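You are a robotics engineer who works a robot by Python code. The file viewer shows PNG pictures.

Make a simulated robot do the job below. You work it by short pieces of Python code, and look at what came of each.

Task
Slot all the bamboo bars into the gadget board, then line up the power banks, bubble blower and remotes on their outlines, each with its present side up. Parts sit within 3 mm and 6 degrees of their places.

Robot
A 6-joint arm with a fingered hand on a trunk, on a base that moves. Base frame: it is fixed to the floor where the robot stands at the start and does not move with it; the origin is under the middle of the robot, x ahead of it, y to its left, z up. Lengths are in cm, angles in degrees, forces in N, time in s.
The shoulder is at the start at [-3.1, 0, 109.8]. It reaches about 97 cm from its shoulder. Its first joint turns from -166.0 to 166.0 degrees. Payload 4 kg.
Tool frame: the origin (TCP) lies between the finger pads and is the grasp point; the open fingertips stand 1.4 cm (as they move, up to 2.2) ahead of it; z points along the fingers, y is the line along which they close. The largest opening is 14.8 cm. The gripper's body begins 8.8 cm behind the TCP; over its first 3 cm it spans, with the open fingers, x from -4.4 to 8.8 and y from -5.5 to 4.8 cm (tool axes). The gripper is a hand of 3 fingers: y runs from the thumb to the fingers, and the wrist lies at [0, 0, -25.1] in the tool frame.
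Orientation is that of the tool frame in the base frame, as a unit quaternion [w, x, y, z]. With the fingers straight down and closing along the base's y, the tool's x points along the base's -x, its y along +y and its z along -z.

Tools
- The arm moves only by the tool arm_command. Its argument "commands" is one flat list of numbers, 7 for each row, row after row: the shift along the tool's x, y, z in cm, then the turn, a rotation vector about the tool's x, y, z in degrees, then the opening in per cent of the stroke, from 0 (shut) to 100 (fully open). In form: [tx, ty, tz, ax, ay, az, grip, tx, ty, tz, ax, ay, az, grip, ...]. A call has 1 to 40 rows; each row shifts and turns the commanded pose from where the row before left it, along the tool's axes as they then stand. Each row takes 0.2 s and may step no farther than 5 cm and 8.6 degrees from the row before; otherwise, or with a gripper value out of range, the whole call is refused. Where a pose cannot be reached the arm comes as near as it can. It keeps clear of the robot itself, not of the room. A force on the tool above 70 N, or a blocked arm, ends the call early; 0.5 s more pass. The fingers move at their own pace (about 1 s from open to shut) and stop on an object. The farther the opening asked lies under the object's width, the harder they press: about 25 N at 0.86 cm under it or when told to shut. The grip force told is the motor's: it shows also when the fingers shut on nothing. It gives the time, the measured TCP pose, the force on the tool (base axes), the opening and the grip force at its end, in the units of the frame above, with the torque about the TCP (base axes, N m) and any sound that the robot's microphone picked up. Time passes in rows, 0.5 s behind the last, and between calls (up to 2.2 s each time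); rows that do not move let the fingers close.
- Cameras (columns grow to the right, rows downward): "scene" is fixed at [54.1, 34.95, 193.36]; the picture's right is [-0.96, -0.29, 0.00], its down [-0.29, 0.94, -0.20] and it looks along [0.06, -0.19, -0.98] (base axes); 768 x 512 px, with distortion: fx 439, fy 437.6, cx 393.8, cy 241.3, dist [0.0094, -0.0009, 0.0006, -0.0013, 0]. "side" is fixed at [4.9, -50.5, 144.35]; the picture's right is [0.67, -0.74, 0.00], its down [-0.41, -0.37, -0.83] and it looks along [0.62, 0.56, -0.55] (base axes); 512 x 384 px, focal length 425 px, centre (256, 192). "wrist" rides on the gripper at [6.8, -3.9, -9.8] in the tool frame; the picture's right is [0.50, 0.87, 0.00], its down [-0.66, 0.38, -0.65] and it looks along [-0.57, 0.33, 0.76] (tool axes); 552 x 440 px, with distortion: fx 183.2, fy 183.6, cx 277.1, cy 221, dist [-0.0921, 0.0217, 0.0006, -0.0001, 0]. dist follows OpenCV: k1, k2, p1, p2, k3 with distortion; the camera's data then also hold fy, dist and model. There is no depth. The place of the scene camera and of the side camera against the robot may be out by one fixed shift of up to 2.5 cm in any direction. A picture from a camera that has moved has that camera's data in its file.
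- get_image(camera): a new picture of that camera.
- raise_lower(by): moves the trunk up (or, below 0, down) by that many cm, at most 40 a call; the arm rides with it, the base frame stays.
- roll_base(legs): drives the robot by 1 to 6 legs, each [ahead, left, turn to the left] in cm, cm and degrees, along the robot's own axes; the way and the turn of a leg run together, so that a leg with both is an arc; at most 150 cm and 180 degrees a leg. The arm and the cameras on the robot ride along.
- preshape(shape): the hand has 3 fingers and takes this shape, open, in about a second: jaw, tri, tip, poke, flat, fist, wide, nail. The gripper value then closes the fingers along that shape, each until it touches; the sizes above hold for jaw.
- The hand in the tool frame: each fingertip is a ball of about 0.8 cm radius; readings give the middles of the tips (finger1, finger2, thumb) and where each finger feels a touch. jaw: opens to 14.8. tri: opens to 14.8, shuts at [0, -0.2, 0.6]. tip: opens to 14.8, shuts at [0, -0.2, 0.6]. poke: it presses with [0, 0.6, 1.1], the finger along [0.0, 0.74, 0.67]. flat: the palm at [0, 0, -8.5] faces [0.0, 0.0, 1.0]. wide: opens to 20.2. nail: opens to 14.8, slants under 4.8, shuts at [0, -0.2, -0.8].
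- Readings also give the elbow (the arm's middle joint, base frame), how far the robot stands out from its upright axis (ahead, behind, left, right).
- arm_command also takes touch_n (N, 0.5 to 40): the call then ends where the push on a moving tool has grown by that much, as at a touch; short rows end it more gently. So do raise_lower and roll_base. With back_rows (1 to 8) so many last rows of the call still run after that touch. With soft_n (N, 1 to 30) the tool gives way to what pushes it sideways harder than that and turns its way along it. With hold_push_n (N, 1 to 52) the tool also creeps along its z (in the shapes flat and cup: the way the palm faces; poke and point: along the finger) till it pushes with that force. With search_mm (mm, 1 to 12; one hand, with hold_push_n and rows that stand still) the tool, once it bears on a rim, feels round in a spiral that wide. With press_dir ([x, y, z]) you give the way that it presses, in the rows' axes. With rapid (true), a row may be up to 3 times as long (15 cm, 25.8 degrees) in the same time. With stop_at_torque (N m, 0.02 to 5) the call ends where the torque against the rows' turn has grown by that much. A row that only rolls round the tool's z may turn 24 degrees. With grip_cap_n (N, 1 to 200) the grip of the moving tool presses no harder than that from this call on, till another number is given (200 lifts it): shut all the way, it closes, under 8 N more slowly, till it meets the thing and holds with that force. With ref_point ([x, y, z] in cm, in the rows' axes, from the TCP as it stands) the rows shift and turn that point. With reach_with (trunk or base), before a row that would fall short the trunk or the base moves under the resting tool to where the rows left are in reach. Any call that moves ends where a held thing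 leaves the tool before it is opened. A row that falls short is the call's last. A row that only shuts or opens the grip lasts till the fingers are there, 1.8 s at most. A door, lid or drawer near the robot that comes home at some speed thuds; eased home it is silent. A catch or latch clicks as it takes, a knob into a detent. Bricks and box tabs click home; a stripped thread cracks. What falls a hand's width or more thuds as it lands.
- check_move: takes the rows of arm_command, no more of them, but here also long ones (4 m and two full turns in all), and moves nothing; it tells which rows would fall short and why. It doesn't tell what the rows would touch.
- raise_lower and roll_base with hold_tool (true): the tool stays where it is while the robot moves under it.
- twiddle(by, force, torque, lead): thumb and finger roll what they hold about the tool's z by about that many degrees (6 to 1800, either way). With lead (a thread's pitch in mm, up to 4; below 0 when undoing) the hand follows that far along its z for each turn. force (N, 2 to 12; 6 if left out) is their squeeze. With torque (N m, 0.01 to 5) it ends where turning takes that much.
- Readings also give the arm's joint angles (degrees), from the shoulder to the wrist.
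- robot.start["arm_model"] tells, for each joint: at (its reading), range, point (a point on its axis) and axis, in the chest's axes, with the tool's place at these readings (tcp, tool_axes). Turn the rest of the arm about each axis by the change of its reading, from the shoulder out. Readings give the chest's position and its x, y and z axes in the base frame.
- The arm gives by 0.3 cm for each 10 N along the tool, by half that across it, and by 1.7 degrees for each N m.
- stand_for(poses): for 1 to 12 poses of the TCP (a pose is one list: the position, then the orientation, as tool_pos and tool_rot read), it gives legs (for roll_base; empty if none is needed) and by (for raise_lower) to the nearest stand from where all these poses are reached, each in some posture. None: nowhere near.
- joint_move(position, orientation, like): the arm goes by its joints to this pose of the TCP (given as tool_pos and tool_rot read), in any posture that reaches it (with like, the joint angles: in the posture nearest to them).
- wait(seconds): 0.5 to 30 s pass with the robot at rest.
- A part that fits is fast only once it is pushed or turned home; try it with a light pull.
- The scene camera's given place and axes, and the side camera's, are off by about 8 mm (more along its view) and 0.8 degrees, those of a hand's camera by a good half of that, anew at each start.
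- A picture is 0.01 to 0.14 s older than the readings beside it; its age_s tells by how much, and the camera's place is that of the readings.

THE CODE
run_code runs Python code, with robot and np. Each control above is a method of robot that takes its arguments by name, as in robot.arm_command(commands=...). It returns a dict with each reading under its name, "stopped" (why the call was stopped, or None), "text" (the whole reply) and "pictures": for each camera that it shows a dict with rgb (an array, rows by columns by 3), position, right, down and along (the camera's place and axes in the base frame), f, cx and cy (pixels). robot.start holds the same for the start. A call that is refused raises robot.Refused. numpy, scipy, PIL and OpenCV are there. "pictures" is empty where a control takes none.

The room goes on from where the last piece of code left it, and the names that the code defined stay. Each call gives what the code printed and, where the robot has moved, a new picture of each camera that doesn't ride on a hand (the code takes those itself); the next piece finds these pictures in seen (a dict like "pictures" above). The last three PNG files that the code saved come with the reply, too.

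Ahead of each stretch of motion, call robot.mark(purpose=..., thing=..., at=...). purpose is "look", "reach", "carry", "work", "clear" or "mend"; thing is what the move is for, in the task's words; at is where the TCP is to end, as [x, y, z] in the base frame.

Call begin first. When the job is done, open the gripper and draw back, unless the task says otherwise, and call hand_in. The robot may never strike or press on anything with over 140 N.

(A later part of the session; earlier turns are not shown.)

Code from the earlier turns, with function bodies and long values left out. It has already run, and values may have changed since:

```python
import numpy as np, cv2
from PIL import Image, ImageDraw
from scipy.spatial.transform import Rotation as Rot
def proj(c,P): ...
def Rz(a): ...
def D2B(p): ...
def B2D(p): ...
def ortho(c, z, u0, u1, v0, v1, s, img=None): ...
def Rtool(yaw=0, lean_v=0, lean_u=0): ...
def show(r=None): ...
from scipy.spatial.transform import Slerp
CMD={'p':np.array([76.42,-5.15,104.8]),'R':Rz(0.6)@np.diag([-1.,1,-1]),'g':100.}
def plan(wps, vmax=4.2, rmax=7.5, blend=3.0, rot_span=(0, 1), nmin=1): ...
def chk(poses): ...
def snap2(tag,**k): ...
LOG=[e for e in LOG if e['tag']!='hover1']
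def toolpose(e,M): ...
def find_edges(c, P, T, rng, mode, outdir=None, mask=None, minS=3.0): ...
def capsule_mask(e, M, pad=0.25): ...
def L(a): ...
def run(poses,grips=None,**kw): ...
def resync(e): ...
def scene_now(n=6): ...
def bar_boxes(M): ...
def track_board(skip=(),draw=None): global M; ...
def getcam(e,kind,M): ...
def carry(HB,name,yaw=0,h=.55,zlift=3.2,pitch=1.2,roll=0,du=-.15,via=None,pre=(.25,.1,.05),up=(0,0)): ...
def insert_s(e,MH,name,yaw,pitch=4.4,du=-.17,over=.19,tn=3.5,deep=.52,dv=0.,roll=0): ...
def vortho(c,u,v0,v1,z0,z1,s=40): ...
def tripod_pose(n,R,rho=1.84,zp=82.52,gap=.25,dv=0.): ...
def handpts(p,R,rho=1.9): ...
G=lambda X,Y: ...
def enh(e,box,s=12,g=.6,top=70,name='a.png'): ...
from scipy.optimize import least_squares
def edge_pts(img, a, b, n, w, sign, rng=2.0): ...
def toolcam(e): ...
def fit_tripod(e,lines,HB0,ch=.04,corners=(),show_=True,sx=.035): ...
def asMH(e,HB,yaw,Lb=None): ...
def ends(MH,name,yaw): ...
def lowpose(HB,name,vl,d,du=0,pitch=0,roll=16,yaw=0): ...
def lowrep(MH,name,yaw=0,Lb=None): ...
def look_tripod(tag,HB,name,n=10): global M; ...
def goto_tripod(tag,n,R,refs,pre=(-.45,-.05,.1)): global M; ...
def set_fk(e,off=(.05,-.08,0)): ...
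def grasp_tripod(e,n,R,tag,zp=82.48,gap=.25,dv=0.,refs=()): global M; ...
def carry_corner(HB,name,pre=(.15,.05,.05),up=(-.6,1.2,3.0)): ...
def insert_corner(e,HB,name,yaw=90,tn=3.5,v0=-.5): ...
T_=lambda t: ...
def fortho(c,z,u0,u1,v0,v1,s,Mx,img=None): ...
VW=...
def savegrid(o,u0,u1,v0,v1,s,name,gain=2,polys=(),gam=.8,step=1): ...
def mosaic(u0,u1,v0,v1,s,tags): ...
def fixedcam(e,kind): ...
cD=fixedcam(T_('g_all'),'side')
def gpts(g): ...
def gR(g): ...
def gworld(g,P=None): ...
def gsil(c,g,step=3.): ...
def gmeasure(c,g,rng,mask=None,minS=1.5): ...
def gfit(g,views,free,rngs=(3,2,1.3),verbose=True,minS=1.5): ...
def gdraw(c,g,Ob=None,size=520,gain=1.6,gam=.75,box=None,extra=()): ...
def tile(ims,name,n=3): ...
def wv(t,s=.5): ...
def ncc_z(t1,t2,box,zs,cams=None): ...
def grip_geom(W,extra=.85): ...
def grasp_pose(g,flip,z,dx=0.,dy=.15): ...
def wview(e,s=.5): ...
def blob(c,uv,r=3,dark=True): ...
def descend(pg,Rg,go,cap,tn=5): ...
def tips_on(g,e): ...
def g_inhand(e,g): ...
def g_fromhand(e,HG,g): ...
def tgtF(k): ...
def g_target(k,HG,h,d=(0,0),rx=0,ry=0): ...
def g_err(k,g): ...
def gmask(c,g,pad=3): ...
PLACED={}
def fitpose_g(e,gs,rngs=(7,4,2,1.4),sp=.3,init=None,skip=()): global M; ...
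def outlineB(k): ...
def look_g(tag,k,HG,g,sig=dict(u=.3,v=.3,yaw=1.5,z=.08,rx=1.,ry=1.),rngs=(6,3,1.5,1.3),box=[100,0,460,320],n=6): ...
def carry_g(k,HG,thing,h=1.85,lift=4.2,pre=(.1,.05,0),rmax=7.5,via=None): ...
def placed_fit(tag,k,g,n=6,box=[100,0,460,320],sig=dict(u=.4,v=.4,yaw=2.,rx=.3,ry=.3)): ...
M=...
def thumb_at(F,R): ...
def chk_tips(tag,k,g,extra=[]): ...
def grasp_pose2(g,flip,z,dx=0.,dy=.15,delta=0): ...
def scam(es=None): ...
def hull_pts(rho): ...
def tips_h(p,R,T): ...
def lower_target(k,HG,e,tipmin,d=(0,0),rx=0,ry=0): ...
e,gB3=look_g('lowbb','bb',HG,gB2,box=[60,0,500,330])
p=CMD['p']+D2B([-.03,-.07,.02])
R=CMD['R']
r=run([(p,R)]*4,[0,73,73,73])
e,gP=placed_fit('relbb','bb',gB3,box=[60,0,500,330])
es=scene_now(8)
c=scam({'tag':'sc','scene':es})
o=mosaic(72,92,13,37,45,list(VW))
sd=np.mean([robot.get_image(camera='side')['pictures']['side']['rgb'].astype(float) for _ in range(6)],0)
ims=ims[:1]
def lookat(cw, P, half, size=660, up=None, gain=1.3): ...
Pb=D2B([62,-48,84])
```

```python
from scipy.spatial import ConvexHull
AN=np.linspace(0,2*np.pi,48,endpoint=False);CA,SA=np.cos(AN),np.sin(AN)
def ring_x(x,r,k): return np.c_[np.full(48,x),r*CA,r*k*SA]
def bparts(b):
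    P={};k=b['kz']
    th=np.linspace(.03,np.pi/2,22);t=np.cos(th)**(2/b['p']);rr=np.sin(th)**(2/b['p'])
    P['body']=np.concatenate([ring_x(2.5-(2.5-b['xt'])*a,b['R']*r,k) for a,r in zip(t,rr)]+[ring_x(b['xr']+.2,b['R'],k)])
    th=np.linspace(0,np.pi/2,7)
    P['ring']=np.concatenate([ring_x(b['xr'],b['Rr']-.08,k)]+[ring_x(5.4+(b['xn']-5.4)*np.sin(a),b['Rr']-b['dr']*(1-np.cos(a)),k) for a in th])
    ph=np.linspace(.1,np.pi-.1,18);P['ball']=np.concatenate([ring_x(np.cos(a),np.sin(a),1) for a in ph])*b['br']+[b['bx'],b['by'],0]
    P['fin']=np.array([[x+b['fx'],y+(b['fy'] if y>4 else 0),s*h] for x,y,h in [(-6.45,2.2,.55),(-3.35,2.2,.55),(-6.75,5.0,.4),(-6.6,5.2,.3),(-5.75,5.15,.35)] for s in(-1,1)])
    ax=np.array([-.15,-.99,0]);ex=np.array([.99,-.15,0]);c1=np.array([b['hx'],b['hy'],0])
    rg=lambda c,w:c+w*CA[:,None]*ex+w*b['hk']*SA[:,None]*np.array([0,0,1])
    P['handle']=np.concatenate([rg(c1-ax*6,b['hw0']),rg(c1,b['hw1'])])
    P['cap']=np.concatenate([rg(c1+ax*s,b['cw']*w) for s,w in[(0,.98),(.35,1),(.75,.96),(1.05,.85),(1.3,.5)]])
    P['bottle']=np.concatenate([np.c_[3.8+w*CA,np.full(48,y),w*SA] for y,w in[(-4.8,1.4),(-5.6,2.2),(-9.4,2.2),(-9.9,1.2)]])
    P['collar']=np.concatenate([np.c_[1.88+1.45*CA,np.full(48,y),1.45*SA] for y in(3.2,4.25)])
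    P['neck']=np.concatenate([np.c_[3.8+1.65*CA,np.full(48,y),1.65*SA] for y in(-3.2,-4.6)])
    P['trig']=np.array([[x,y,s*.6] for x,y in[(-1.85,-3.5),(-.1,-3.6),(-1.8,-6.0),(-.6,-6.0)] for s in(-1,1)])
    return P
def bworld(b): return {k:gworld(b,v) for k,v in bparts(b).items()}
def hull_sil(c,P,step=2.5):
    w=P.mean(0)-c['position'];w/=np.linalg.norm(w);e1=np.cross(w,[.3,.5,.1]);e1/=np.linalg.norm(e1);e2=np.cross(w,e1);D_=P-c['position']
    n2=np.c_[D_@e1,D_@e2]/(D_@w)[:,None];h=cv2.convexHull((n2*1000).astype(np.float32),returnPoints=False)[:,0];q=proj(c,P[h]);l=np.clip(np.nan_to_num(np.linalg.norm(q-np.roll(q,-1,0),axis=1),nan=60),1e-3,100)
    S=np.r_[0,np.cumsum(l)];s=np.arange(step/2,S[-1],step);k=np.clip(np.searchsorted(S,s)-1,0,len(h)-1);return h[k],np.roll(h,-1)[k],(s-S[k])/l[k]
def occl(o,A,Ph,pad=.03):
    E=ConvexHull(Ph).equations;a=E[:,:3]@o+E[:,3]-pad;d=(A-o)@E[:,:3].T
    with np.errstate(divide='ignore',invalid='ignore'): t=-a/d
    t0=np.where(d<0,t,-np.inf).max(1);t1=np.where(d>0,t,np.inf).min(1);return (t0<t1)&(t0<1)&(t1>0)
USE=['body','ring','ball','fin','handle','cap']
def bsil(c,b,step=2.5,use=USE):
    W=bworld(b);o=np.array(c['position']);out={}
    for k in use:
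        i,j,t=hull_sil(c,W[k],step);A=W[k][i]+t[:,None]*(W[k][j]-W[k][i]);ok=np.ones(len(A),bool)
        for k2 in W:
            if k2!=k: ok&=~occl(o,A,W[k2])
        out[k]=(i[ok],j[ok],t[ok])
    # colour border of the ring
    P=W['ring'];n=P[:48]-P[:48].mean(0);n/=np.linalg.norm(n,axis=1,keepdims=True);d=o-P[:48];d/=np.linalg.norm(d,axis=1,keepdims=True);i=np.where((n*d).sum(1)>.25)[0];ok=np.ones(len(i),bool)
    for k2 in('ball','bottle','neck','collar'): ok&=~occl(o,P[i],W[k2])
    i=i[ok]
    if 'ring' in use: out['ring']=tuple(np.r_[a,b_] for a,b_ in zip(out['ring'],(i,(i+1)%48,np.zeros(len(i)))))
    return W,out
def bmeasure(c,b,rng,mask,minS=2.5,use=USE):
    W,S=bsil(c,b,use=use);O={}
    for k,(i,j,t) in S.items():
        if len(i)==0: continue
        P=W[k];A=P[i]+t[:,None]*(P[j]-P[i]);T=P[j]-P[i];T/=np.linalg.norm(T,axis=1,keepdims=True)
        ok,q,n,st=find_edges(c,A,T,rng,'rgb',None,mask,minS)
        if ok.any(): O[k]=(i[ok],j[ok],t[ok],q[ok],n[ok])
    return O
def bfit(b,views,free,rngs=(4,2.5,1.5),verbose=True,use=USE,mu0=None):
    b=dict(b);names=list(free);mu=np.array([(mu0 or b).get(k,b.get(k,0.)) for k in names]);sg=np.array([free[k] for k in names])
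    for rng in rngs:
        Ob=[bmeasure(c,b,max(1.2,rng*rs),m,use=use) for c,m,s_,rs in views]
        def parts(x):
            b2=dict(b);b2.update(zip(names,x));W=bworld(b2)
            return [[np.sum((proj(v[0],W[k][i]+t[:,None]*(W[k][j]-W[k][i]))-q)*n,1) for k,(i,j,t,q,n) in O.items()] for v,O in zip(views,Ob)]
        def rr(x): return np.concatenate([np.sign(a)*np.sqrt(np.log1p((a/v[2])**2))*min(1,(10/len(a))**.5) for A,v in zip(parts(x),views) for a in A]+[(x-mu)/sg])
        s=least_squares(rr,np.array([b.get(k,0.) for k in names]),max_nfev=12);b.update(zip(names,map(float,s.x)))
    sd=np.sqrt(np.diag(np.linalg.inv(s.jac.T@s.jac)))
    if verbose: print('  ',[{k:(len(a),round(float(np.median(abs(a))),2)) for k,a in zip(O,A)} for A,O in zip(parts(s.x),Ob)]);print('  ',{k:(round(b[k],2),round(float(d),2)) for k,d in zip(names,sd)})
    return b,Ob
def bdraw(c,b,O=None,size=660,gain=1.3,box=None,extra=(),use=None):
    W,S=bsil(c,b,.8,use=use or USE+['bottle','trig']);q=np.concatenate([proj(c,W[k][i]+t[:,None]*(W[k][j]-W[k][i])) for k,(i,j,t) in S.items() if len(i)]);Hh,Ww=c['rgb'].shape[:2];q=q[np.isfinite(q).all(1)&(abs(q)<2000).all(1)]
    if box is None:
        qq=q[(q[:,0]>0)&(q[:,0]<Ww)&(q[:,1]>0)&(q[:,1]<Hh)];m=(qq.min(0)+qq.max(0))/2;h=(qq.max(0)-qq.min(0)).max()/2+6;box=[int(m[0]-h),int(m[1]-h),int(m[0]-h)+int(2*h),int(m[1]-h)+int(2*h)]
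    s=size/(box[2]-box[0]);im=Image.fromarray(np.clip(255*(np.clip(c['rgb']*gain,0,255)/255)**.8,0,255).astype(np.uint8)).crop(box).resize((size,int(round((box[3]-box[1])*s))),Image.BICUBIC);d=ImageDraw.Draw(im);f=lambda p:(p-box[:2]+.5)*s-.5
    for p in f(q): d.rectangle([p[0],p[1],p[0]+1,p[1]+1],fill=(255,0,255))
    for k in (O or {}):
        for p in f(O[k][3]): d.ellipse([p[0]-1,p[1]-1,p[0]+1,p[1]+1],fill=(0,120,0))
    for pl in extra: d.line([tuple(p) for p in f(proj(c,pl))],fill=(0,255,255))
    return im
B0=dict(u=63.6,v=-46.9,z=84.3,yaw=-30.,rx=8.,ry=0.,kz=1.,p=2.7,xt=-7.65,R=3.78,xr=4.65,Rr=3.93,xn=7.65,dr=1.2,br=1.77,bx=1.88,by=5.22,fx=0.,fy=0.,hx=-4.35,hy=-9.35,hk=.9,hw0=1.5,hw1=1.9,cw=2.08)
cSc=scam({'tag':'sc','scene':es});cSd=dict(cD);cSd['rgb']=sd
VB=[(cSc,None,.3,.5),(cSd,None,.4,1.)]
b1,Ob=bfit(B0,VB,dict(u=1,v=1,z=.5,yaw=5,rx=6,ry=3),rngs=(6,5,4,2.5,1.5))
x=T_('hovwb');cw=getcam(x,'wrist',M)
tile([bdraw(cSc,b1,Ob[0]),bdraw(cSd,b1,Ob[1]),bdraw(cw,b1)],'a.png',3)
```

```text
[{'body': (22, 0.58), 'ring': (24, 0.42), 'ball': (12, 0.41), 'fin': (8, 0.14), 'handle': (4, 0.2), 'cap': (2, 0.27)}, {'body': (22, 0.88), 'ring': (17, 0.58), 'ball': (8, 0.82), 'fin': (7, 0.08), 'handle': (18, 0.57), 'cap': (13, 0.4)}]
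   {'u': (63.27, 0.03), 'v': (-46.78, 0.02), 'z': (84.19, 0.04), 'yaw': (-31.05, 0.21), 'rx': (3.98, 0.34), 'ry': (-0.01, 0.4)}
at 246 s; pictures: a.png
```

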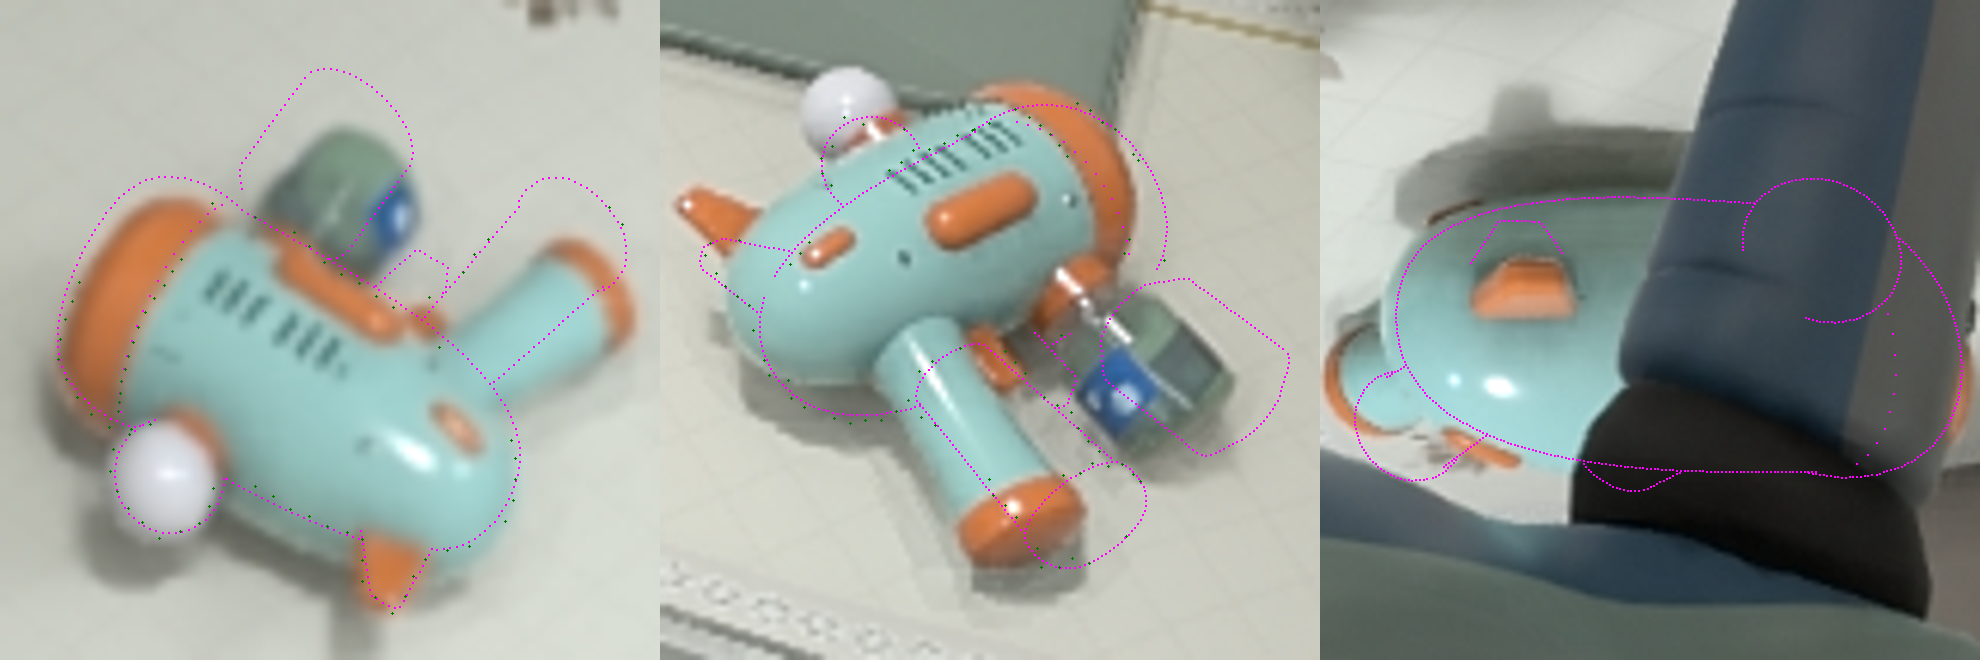

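```python
def bbox(c,b):
    W,S=bsil(c,b,.8,use=USE+['bottle','trig']);q=np.concatenate([proj(c,W[k][i]+t[:,None]*(W[k][j]-W[k][i])) for k,(i,j,t) in S.items() if len(i)]);Hh,Ww=c['rgb'].shape[:2]
    qq=q[(q[:,0]>0)&(q[:,0]<Ww)&(q[:,1]>0)&(q[:,1]<Hh)];m=(qq.min(0)+qq.max(0))/2;h=(qq.max(0)-qq.min(0)).max()/2+6;return [int(m[0]-h),int(m[1]-h),int(m[0]-h)+int(2*h),int(m[1]-h)+int(2*h)]
def unbox(box,p,size=660): s=size/(box[2]-box[0]);return np.array(box[:2])+(np.array(p)+.5)/s-.5
bS,bD=bbox(cSc,b1),bbox(cSd,b1)
obs=[([1.88,5.22,0],(165,482),(190,113)),([-6.2,5.15,0],(395,603),(30,203)),([-4.45,-9.9,0],(578,300),(362,522)),([3.8,-7.6,0],(345,205),(495,375))]
def rs(x):
    b=dict(B0);b.update(zip(['u','v','z','yaw','rx','ry'],x));return np.concatenate([np.r_[proj(cSc,gworld(b,[o[0]])[0])-unbox(bS,o[1]),proj(cSd,gworld(b,[o[0]])[0])-unbox(bD,o[2])] for o in obs])
s=least_squares(rs,[63,-46.5,84.3,-30,10,0]);print(np.round(s.x,2),np.round(s.fun,1))
b=dict(B0);b.update(zip(['u','v','z','yaw','rx','ry'],s.x))
b1,Ob=bfit(b,VB,dict(u=1,v=1,z=.5,yaw=5,rx=6,ry=3),rngs=(4,2.5,1.5))
SH=dict(kz=.08,p=.3,xt=.15,R=.1,xr=.3,Rr=.1,xn=.1,dr=.3,br=.1,bx=.1,by=.15,fx=.1,fy=.2,hx=.1,hy=.3,hk=.1,hw0=.1,hw1=.1,cw=.1)
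b2,Ob=bfit(b1,VB,dict(u=1,v=1,z=.5,yaw=5,rx=6,ry=3,**SH),rngs=(3,2,1.5))
tile([bdraw(cSc,b2,Ob[0]),bdraw(cSd,b2,Ob[1]),bdraw(cw,b2)],'a.png',3)
```

```text
[ 63.05 -45.55  85.17 -32.95  14.5   -0.69] [ 0.8 -1.3  0.4  1.1 -1.3 -0.1 -1.2 -0.3  0.4 -0.7  0.4  0.6 -0.8  0.3
 -1.  -0.7]
   [{'body': (24, 0.55), 'ring': (38, 0.28), 'ball': (13, 0.53), 'fin': (7, 0.25), 'handle': (10, 0.38), 'cap': (10, 0.19)}, {'body': (30, 0.41), 'ring': (36, 0.13), 'ball': (13, 0.48), 'fin': (11, 0.35), 'handle': (20, 0.29), 'cap': (20, 0.39)}]
   {'u': (63.19, 0.02), 'v': (-45.53, 0.02), 'z': (84.98, 0.03), 'yaw': (-33.17, 0.18), 'rx': (14.37, 0.28), 'ry': (1.6, 0.36)}
   [{'body': (27, 0.13), 'ring': (37, 0.2), 'ball': (12, 0.11), 'fin': (7, 0.25), 'handle': (12, 0.28), 'cap': (11, 0.14)}, {'body': (30, 0.25), 'ring': (38, 0.26), 'ball': (13, 0.22), 'fin': (11, 0.37), 'handle': (21, 0.24), 'cap': (22, 0.54)}]
   {'u': (63.25, 0.05), 'v': (-45.49, 0.04), 'z': (84.85, 0.03), 'yaw': (-33.25, 0.34), 'rx': (15.35, 0.37), 'ry': (2.61, 0.48), 'kz': (1.05, 0.02), 'p': (2.71, 0.12), 'xt': (-7.55, 0.08), 'R': (3.86, 0.04), 'xr': (4.62, 0.08), 'Rr': (3.91, 0.06), 'xn': (7.61, 0.09), 'dr': (1.11, 0.2), 'br': (1.75, 0.02), 'bx': (1.91, 0.06), 'by': (5.48, 0.05), 'fx': (0.02, 0.06), 'fy': (-0.12, 0.07), 'hx': (-4.43, 0.07), 'hy': (-9.4, 0.05), 'hk': (1.02, 0.05), 'hw0': (1.62, 0.06), 'hw1': (2.03, 0.05), 'cw': (2.13, 0.05)}
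at 246 s; pictures: a.png
```

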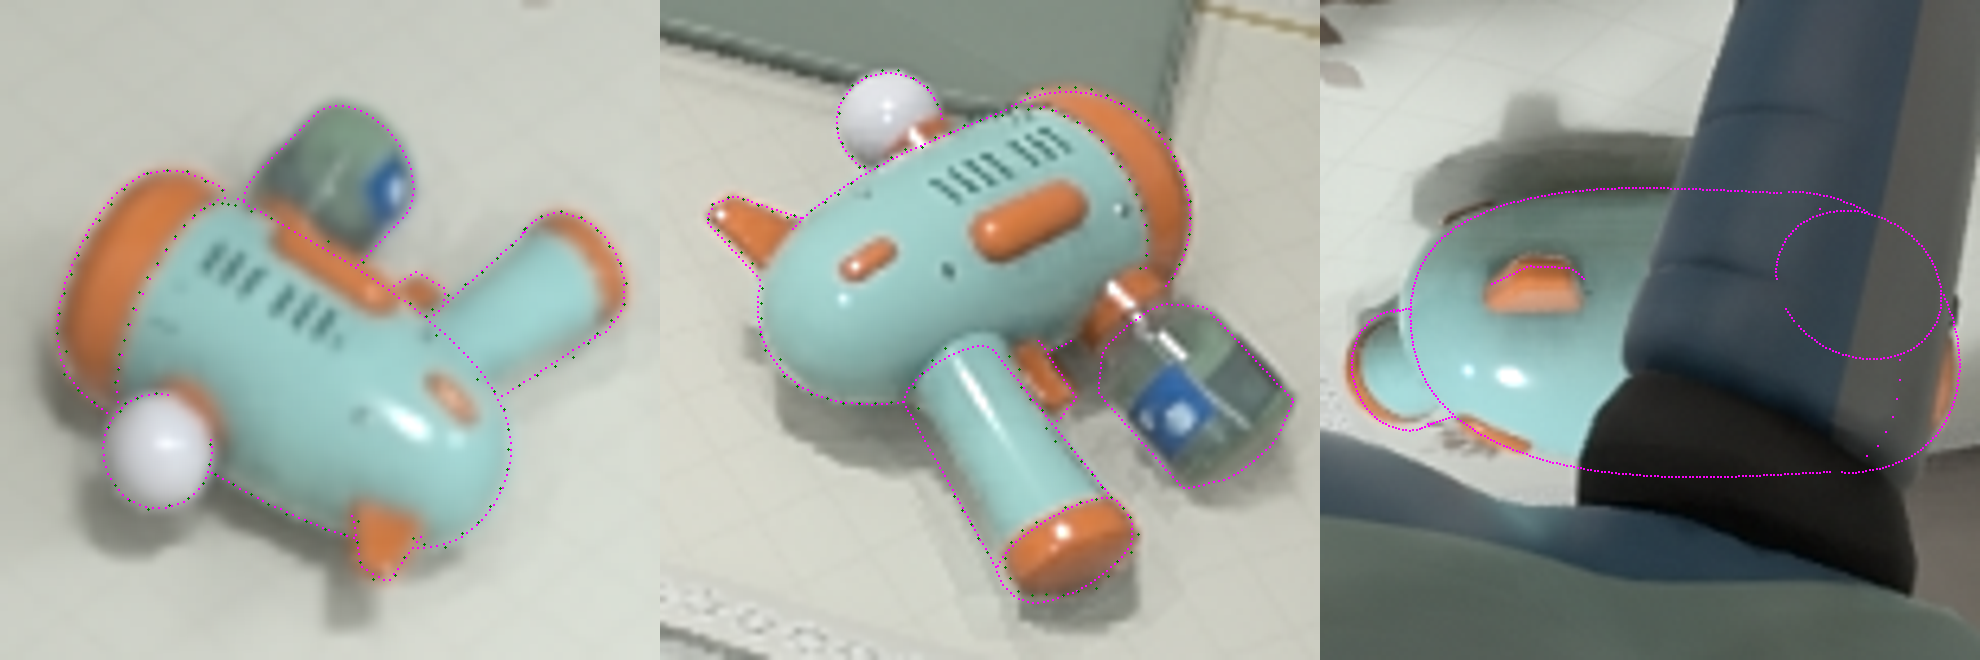

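```python
BL=dict(b2)
def bl_grasp(b,dz=0,x0=1.0,y0=2.45,rot=-1.5):
    return D2B(np.array([b['u'],b['v'],b['z']+.75+dz])+Rz(b['yaw'])@np.array([x0,y0,0])),Rtool(yaw=b['yaw']+rot)
ph,Rh=bl_grasp(BL,5.6);print(B2D(ph))
resync(e);c0=CMD['p'].copy();R=CMD['R']
Rm=Slerp([0,1],Rot.from_matrix([R,Rh]))(.85).as_matrix()
ps=plan([(c0+D2B([-.2,-.4,3.2]),R),(D2B([68.5,-29,93]),Rm),(ph+[0,0,1.2],Rh),(ph,Rh)],blend=2.5,vmax=4.6);ps+=[ps[-1]]*2
print(len(ps),chk(ps))
gr=[73]*5+list(np.linspace(76,96,6))+[96]*(len(ps)-11)
robot.mark(purpose='reach',thing='bubble blower',at=L(ph-[0,0,5.6]))
r=run(ps,[float(x) for x in gr]);show()
e=snap2('hovbl',cams=('wrist','side'),n=6);set_fk(e,off=(0,-.1,-.03))
def bview(e,s=.5): c=getcam(e,'wrist',M);return (c,capsule_mask(e,M,.1),s,1.)
b3,Ob=bfit(BL,[bview(e)],dict(u=.5,v=.5,z=.3,yaw=2,rx=2,ry=2),rngs=(8,5,3,1.5))
bdraw(getcam(e,'wrist',M),b3,Ob[0],size=1380,box=[0,0,552,350]).save('a.png')
track_board(skip=['o0','o1'],draw='b.png');
```

```text
[ 65.42760071 -43.9916435   91.2014572 ]
24 every row is in reach
t 251.1 stop None | D [ 66.15 -44.09  90.93] F [-0.3 -1.1 -1.3] M [0.01, 0.0, 0.01] gap 14.27 ff 0.0
   tips [[6.81, 3.9, 0.76], [-6.8, 3.9, 0.64], [-0.03, -7.93, 0.58]] q [33.0, 29.7, 0.0, 97.0, 6.8, 46.1, -109.0]
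hovbl cmd [ 65.43 -43.99  91.2 ] read [ 66.15 -44.09  90.93] viacam [ 66.11 -44.02  90.81] fk [ 66.18 -44.11  90.87] drot [0.13 0.1  0.16]
   [{'body': (119, 0.55), 'ring': (57, 0.51), 'ball': (34, 0.24), 'fin': (32, 0.59), 'handle': (27, 0.34), 'cap': (21, 0.4)}]
   {'u': (63.09, 0.01), 'v': (-45.57, 0.01), 'z': (84.75, 0.02), 'yaw': (-33.48, 0.11), 'rx': (14.58, 0.31), 'ry': (3.42, 0.42)}
 board [(142, 0.09)] Fx 0.113 Fy 1.164 dyaw 0.118 [0.083 0.023 0.193]
at 251 s; pictures: scene, side, a.png, b.png
```

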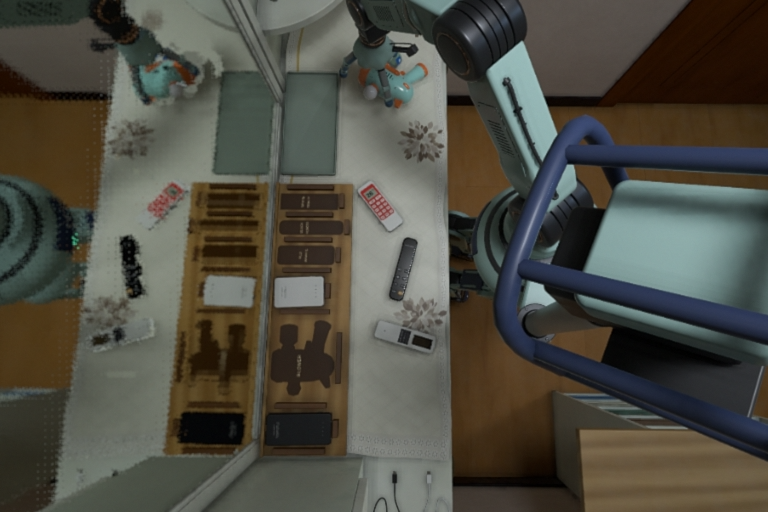

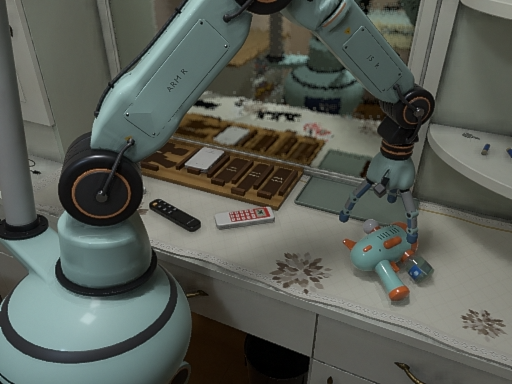

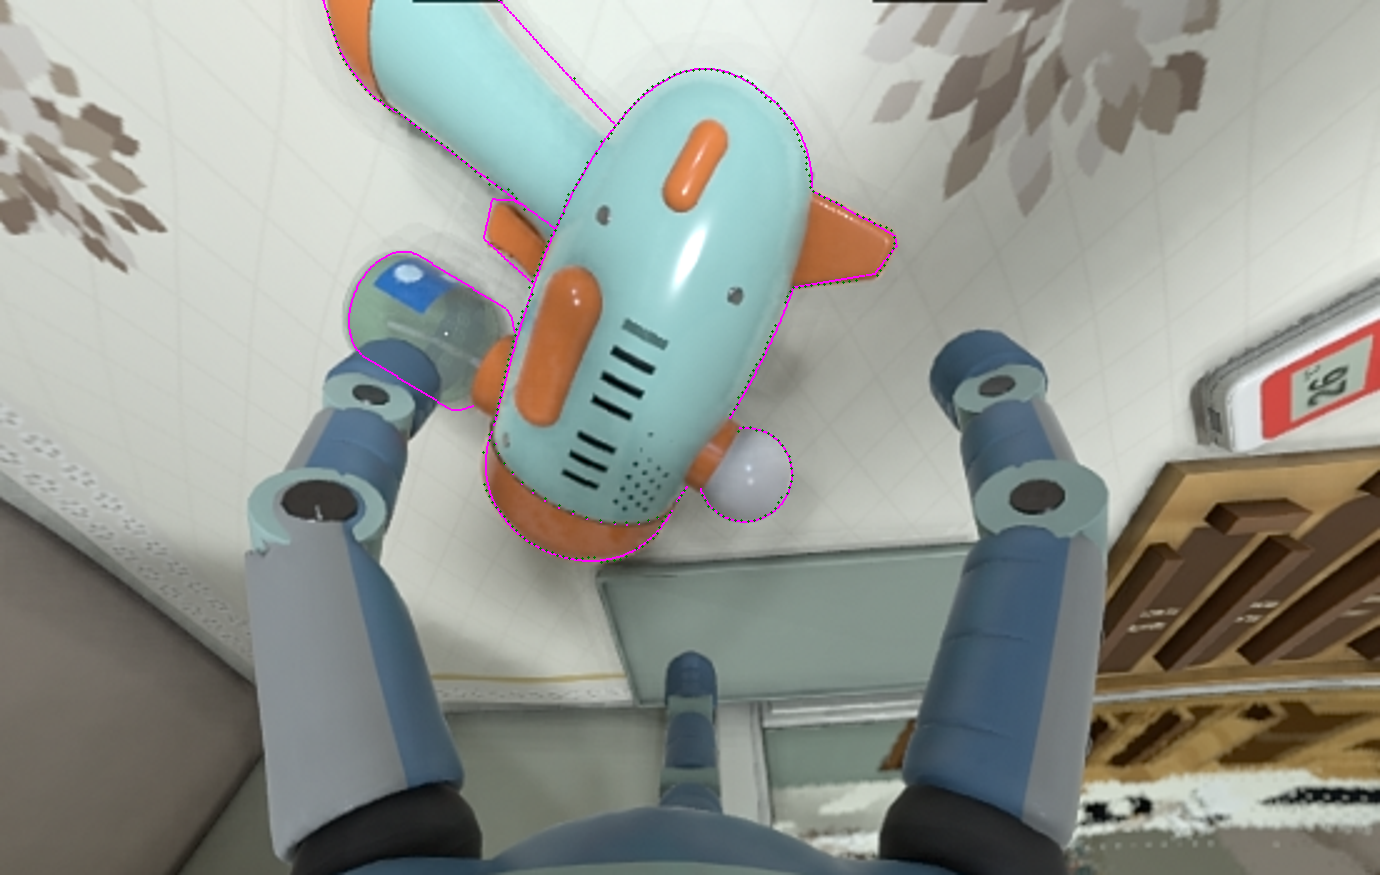

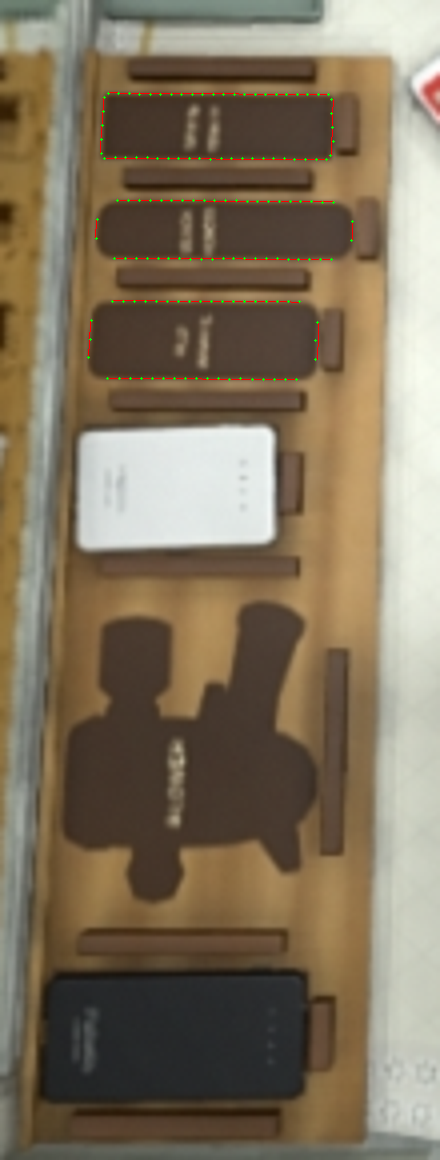

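```python
M['Fx'],M['Fy'],M['yaw']=.084,1.16,M['yawT']+.149
def shiftcam(c,d): c=dict(c);c['position']=np.array(c['position'])+D2B(d);return c
PZ=dict(u=.5,v=.5,z=.3,yaw=2,rx=2,ry=2)
bb_=dict(BL);mu0=dict(B0);mu0.update({k:BL[k] for k in PZ});mu0.update(by=5.4,hy=-9.5,hw0=1.55,hw1=1.95)
for it in range(3):
    bw,_=bfit(bb_,[bview(e)],dict(u=.5,v=.5,z=.3),rngs=(5,3,1.5),verbose=False);d=np.array([bb_[k]-bw[k] for k in 'uvz']);print('cam shift',np.round(d,2))
    v=bview(e,.4);v=(shiftcam(v[0],d),)+v[1:]
    bb_,Ob=bfit(bb_,VB+[v],dict(**PZ,**SH),rngs=(3,2,1.5),verbose=it==2,mu0=mu0)
BL2=dict(bb_)
bdraw(v[0],BL2,Ob[2],size=1380,box=[100,0,400,250]).save('a.png')
# register the footprint on the outline
oM=mosaic(72,92,13,37,45,list(VW))
def foot(b,u,v,yaw):
    b=dict(b);b.update(u=0,v=0,z=0,yaw=0);R=gR(b);return {k:(P@R.T@Rz(yaw).T)[:,:2]+[u,v] for k,P in bparts(b).items()}
def footpoly(b,u,v,yaw): return [P[cv2.convexHull(P.astype(np.float32),returnPoints=False)[:,0]] for P in foot(b,u,v,yaw).values()]
savegrid(oM,72,92,13,37,45,'b.png',gain=2.2,polys=footpoly(BL2,82.7,26.78,0))
```

```text
cam shift [0.16 0.12 0.12]
cam shift [0.16 0.11 0.12]
cam shift [0.16 0.11 0.12]
   [{'body': (28, 0.14), 'ring': (37, 0.25), 'ball': (12, 0.1), 'fin': (7, 0.33), 'handle': (9, 0.29), 'cap': (11, 0.14)}, {'body': (31, 0.3), 'ring': (36, 0.18), 'ball': (13, 0.33), 'fin': (12, 0.39), 'handle': (20, 0.72), 'cap': (23, 0.6)}, {'body': (119, 0.28), 'ring': (61, 0.39), 'ball': (33, 0.16), 'fin': (34, 0.59), 'handle': (53, 0.26), 'cap': (20, 0.11)}]
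   {'u': (63.26, 0.04), 'v': (-45.51, 0.03), 'z': (84.84, 0.03), 'yaw': (-33.51, 0.19), 'rx': (15.09, 0.3), 'ry': (2.74, 0.41), 'kz': (1.04, 0.02), 'p': (2.7, 0.06), 'xt': (-7.56, 0.06), 'R': (3.86, 0.02), 'xr': (4.57, 0.07), 'Rr': (3.93, 0.04), 'xn': (7.6, 0.08), 'dr': (1.18, 0.17), 'br': (1.76, 0.01), 'bx': (1.86, 0.06), 'by': (5.5, 0.03), 'fx': (-0.0, 0.05), 'fy': (-0.04, 0.04), 'hx': (-4.34, 0.06), 'hy': (-9.46, 0.04), 'hk': (1.02, 0.04), 'hw0': (1.52, 0.03), 'hw1': (1.93, 0.02), 'cw': (2.09, 0.02)}
at 251 s; pictures: a.png, b.png
```

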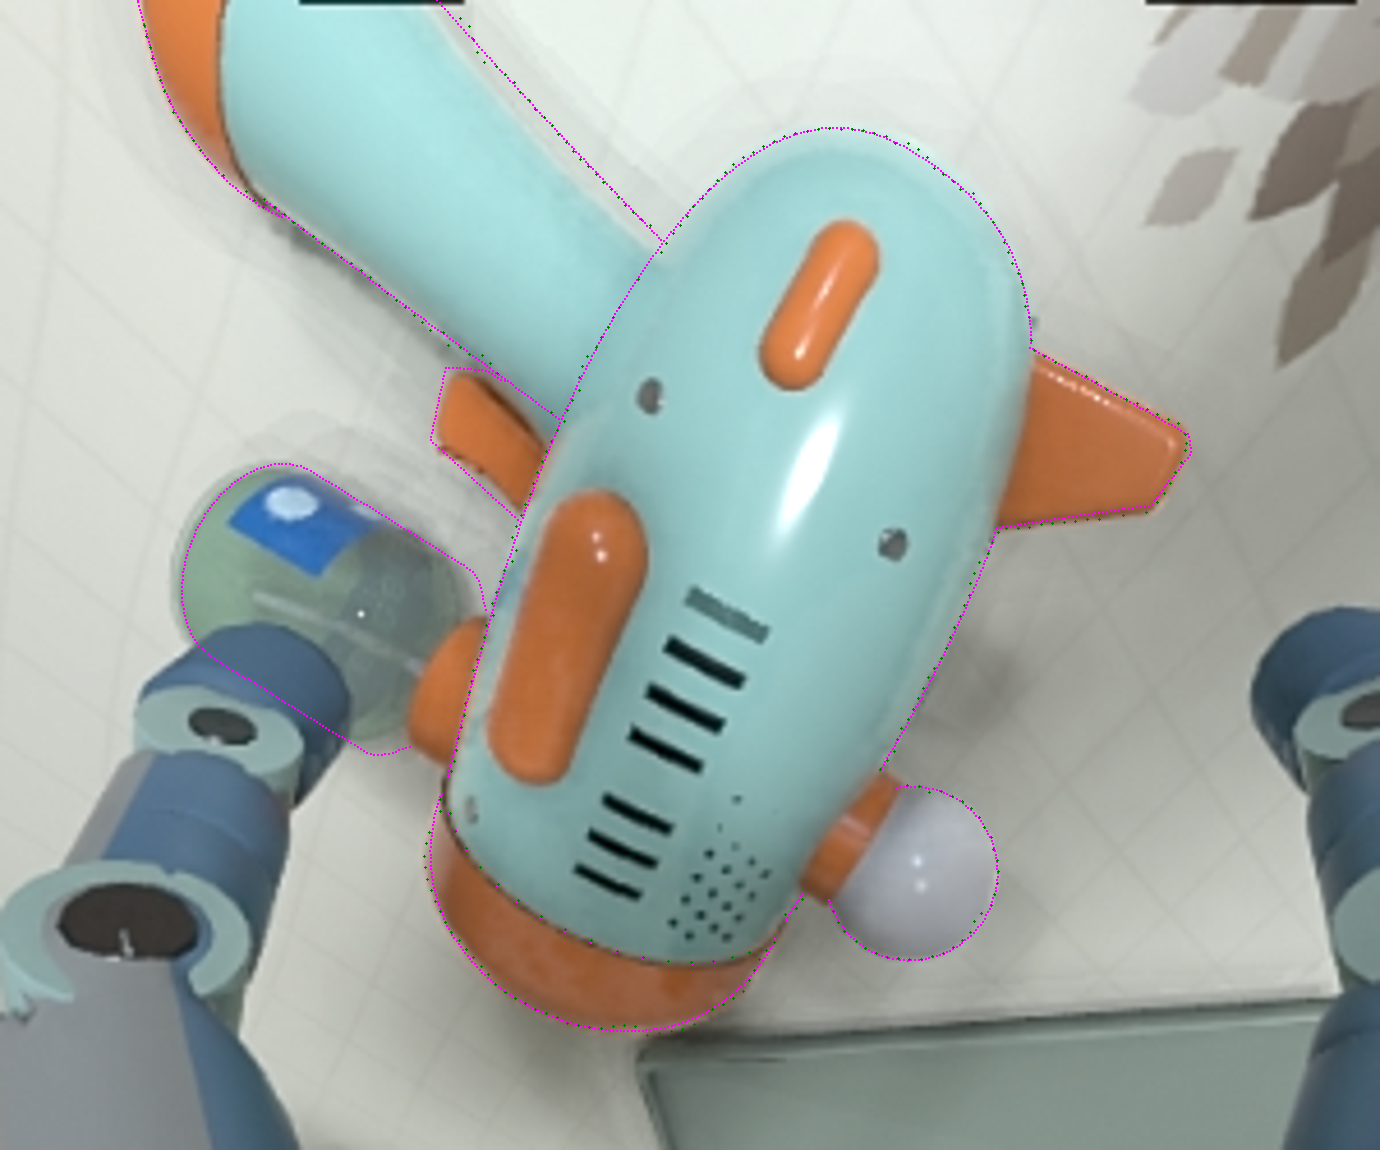

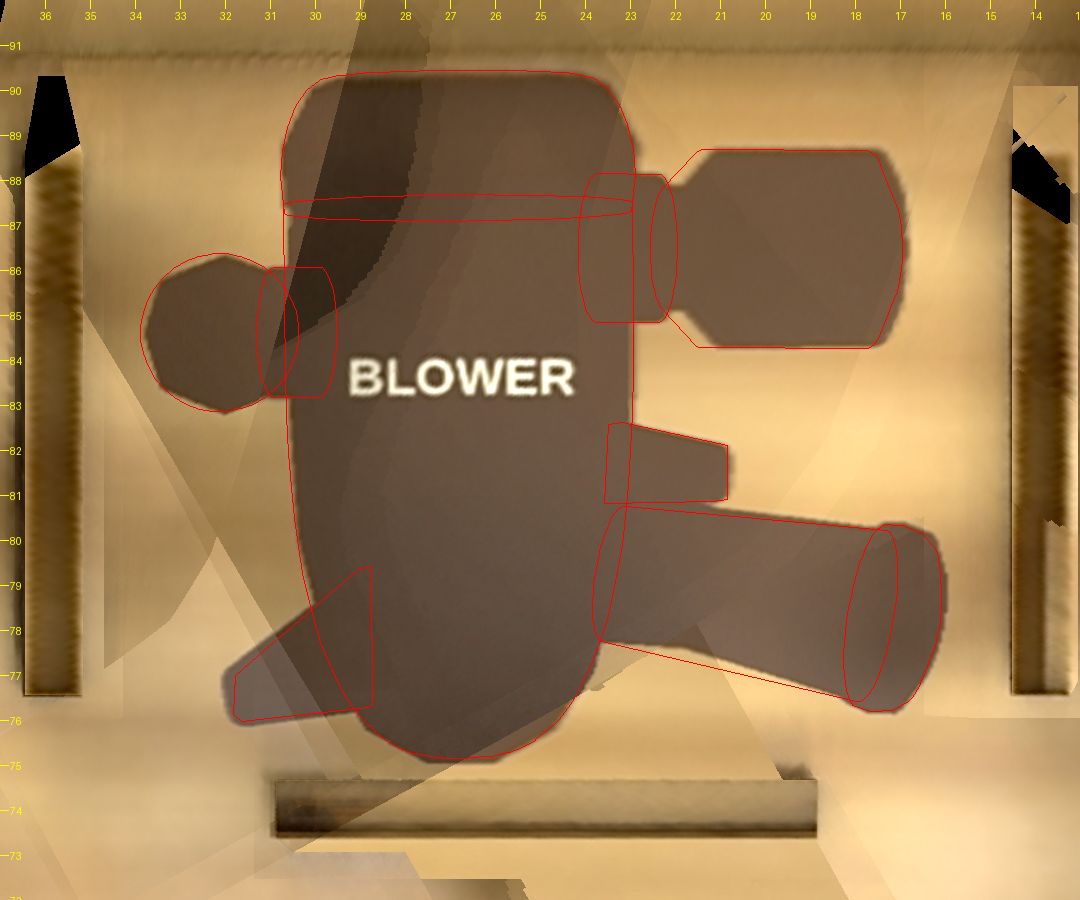

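```python
b3,_=bfit(BL2,[bview(e)],dict(u=.5,v=.5,z=.3,yaw=.3,rx=.3,ry=.3),rngs=(5,3,1.5))
def clear_rep(b,p,R,tips):
    W=bworld(b);out=[]
    for t in tips:
        t=np.array(t,float);rho=np.hypot(*t[:2]);d=np.r_[t[:2]/rho,0];mid=d*np.interp(rho,[1.,2,3.6,8.2],[4.4,4.9,5.6,7.0])+[0,0,np.interp(rho,[2,8.2],[-3.0,-4.])]
        Q=p+np.linspace(t,mid,8)@R.T;dd={}
        for k,P in W.items():
            E=ConvexHull(P).equations;dd[k]=(Q@E[:,:3].T+E[:,3]).max(1).min()-.87
        out.append({k:round(float(v),2) for k,v in dd.items() if v<1.2})
    return out
def nomtips(rho): return [[r_*np.cos(np.radians(a)),r_*np.sin(np.radians(a)),.6] for r_,a in zip(np.broadcast_to(rho,3),(30,150,-90))]
pg,Rg=bl_grasp(b3,0.1,x0=1.0,y0=2.45)
for dz in (3,2,1,0): print(dz,clear_rep(b3,pg+[0,0,dz],Rg,nomtips(7.9)))
for rho in (7.3,6.5,5.5,4.7,4.2,3.6): print(rho,clear_rep(b3,pg,Rg,nomtips([rho,rho,max(rho,7.15)])))
resync(e);print(B2D(pg-CMD['p']))
```

```text
[{'body': (121, 0.31), 'ring': (61, 0.38), 'ball': (33, 0.12), 'fin': (35, 0.68), 'handle': (52, 0.29), 'cap': (22, 0.11)}]
   {'u': (63.1, 0.01), 'v': (-45.61, 0.01), 'z': (84.72, 0.02), 'yaw': (-33.53, 0.08), 'rx': (15.03, 0.19), 'ry': (2.81, 0.24)}
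3 [{'fin': 1.17}, {}, {}]
2 [{'fin': 0.92}, {}, {'body': 1.13}]
1 [{'fin': 0.66}, {}, {'body': 0.86, 'bottle': 1.02, 'trig': 1.19}]
0 [{'fin': 0.51}, {}, {'body': 0.65, 'bottle': 0.42, 'neck': 0.97, 'trig': 0.28}]
7.3 [{'fin': 0.29}, {}, {'body': 0.12, 'bottle': 0.68, 'neck': 0.89, 'trig': 0.18}]
6.5 [{'fin': 0.45}, {'body': 1.05, 'ring': 0.91}, {'body': -0.02, 'bottle': 0.77, 'neck': 0.86, 'trig': 0.16}]
5.5 [{'body': 0.99, 'fin': 0.79}, {'body': 0.33, 'ring': 0.3}, {'body': -0.02, 'bottle': 0.77, 'neck': 0.86, 'trig': 0.16}]
4.7 [{'body': 0.47, 'fin': 1.06}, {'body': -0.05, 'ring': -0.09, 'ball': 0.85, 'collar': 1.02}, {'body': -0.02, 'bottle': 0.77, 'neck': 0.86, 'trig': 0.16}]
4.2 [{'body': 0.16}, {'body': -0.28, 'ring': -0.28, 'ball': 0.5, 'collar': 0.58}, {'body': -0.02, 'bottle': 0.77, 'neck': 0.86, 'trig': 0.16}]
3.6 [{'body': -0.21}, {'body': -0.57, 'ring': -0.47, 'ball': 0.15, 'collar': 0.06}, {'body': -0.02, 'bottle': 0.77, 'neck': 0.86, 'trig': 0.16}]
[-0.88333329  0.06125696 -5.25392269]
at 251 s; pictures: none, as the robot has not moved
```

```python
pg,Rg=bl_grasp(b3,0.2,x0=1.2,y0=2.4);pg=pg+D2B([.1,0,0])
c0=CMD['p'].copy();ps=plan([(pg+[0,0,3.0],Rg),(pg+[0,0,1.5],Rg)],vmax=1.6,blend=.8)
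robot.mark(purpose='reach',thing='bubble blower',at=L(pg))
ps+=[(pg+[0,0,d],Rg) for d in (1.0,.55,.2,0)]
r=run(ps,96,grip_cap_n=12);show();print(r.get('touch'))
e=snap2('prebl',cams=('wrist','side'),n=6);set_fk(e,off=(0,-.1,-.03))
b4,Ob=bfit(b3,[bview(e)],dict(u=.5,v=.5,z=.3,yaw=.5,rx=.5,ry=.5),rngs=(8,5,3,1.5))
pa,Ra=toolpose(e,M);print(clear_rep(b4,pa,Ra,e['state']['fingertips']))
def tips_bl(b,e):
    pa,Ra=toolpose(e,M);print('tips (level frame)',np.round([(B2D(pa+Ra@t)-[b['u'],b['v'],b['z']])@Rz(b['yaw']) for t in np.array(e['state']['fingertips'])],2).tolist(),'TCP',np.round((B2D(pa)-[b['u'],b['v'],b['z']])@Rz(b['yaw']),2))
tips_bl(b4,e)
bdraw(getcam(e,'wrist',M),b4,Ob[0],size=1380,box=[0,0,552,350]).save('a.png')
```

```text
t 252.9 stop None | D [ 65.43 -44.12  85.89] F [ 0.1 -0.2  0.1] M [0.02, -0.04, 0.02] gap 14.27 ff 0.0
   tips [[6.81, 3.9, 0.76], [-6.8, 3.9, 0.64], [-0.03, -7.93, 0.58]] q [33.2, 34.2, 0.0, 98.9, 7.7, 39.9, -109.9]
None
prebl cmd [ 65.52 -44.27  85.67] read [ 65.43 -44.12  85.89] viacam [ 65.32 -44.17  85.85] fk [ 65.4  -44.1   85.88] drot [ 0.    0.   -0.14]
   [{'body': (154, 0.39), 'ring': (54, 0.41), 'ball': (39, 0.34), 'fin': (34, 0.37), 'handle': (40, 0.47), 'cap': (28, 0.12)}]
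   {'u': (63.05, 0.01), 'v': (-45.55, 0.01), 'z': (84.65, 0.02), 'yaw': (-33.59, 0.08), 'rx': (15.11, 0.18), 'ry': (2.27, 0.2)}
[{'fin': 0.49}, {}, {'body': 0.79, 'bottle': 0.41, 'neck': 0.96, 'trig': 0.59}]
tips (level frame) [[-5.47, 6.48, 0.43], [8.13, 6.12, 0.54], [1.05, -5.53, 0.6]] TCP [1.23 2.4  1.18]
at 253 s; pictures: scene, side, a.png
```

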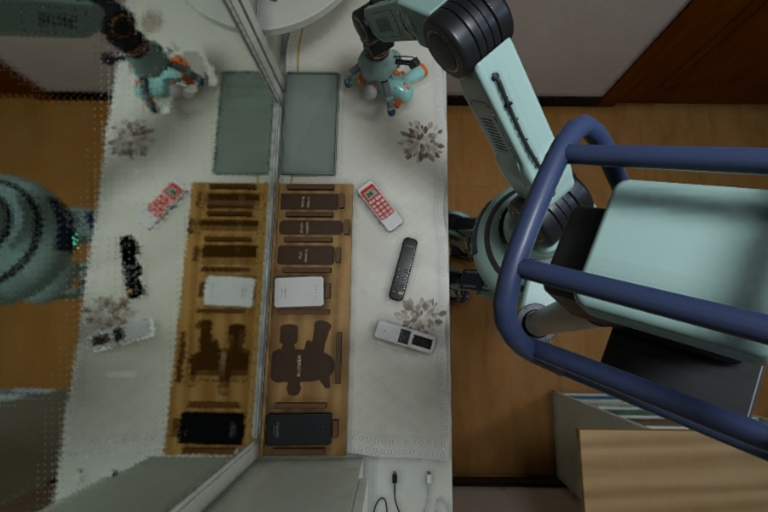

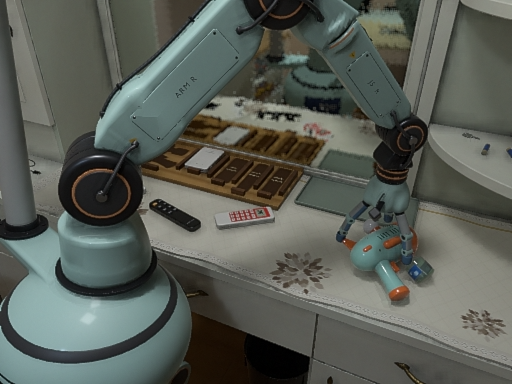

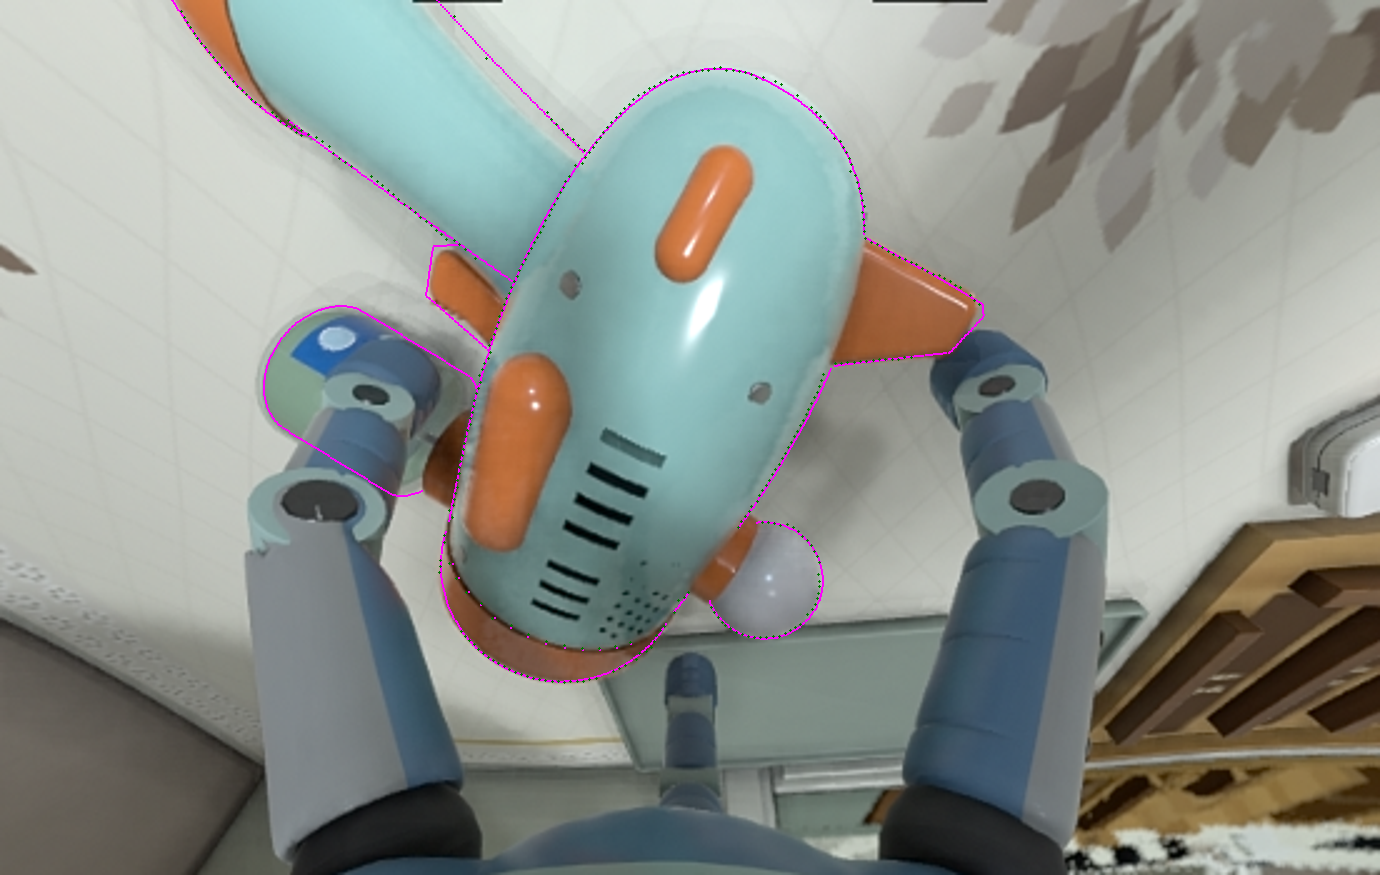

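```python
p=CMD['p']-[0,0,.18];R=CMD['R']
r=run([(p,R)]*5,[96,0,0,0,0],grip_cap_n=12);show();print(r.get('touch'))
e=snap2('gbl',cams=('wrist','side'),n=6);set_fk(e,off=(0,-.1,-.03))
b5,Ob=bfit(b4,[bview(e)],dict(u=.5,v=.5,z=.3,yaw=3,rx=3,ry=2),rngs=(10,6,3,1.5))
pa,Ra=toolpose(e,M);print(clear_rep(b5,pa,Ra,e['state']['fingertips']));tips_bl(b5,e)
bdraw(getcam(e,'wrist',M),b5,Ob[0],size=1380,box=[0,0,552,350]).save('a.png')
```

```text
t 256.6 stop None | D [ 65.51 -44.25  85.79] F [1.1 0.4 0.5] M [0.01, 0.0, 0.02] gap 8.46 ff 0.0
   tips [[3.19, 1.77, 0.55], [-3.47, 2.2, 0.61], [0.01, -7.23, 0.67]] q [33.1, 34.4, 0.0, 98.9, 7.7, 39.7, -110.0]
[None, [-3.62, 1.51, 0.67], None]
gbl cmd [ 65.52 -44.27  85.49] read [ 65.51 -44.25  85.79] viacam [ 65.33 -44.12  85.79] fk [ 65.46 -44.05  85.7 ] drot [ 0.    0.   -0.14]
   [{'body': (118, 0.51), 'ring': (42, 0.45), 'ball': (36, 0.34), 'fin': (46, 0.45), 'handle': (49, 0.25), 'cap': (26, 0.12)}]
   {'u': (62.98, 0.01), 'v': (-45.59, 0.01), 'z': (84.74, 0.01), 'yaw': (-34.04, 0.08), 'rx': (16.16, 0.19), 'ry': (1.23, 0.21)}
[{'body': -0.2}, {'body': -0.06, 'ring': -0.07, 'ball': 0.57, 'collar': 0.72}, {'body': -0.02, 'bottle': 0.61, 'neck': 0.61, 'trig': 0.49}]
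tips (level frame) [[-1.88, 4.35, 0.42], [4.79, 4.66, 0.35], [1.14, -4.71, 0.29]] TCP [1.28 2.52 0.96]
at 257 s; pictures: scene, side, a.png
```

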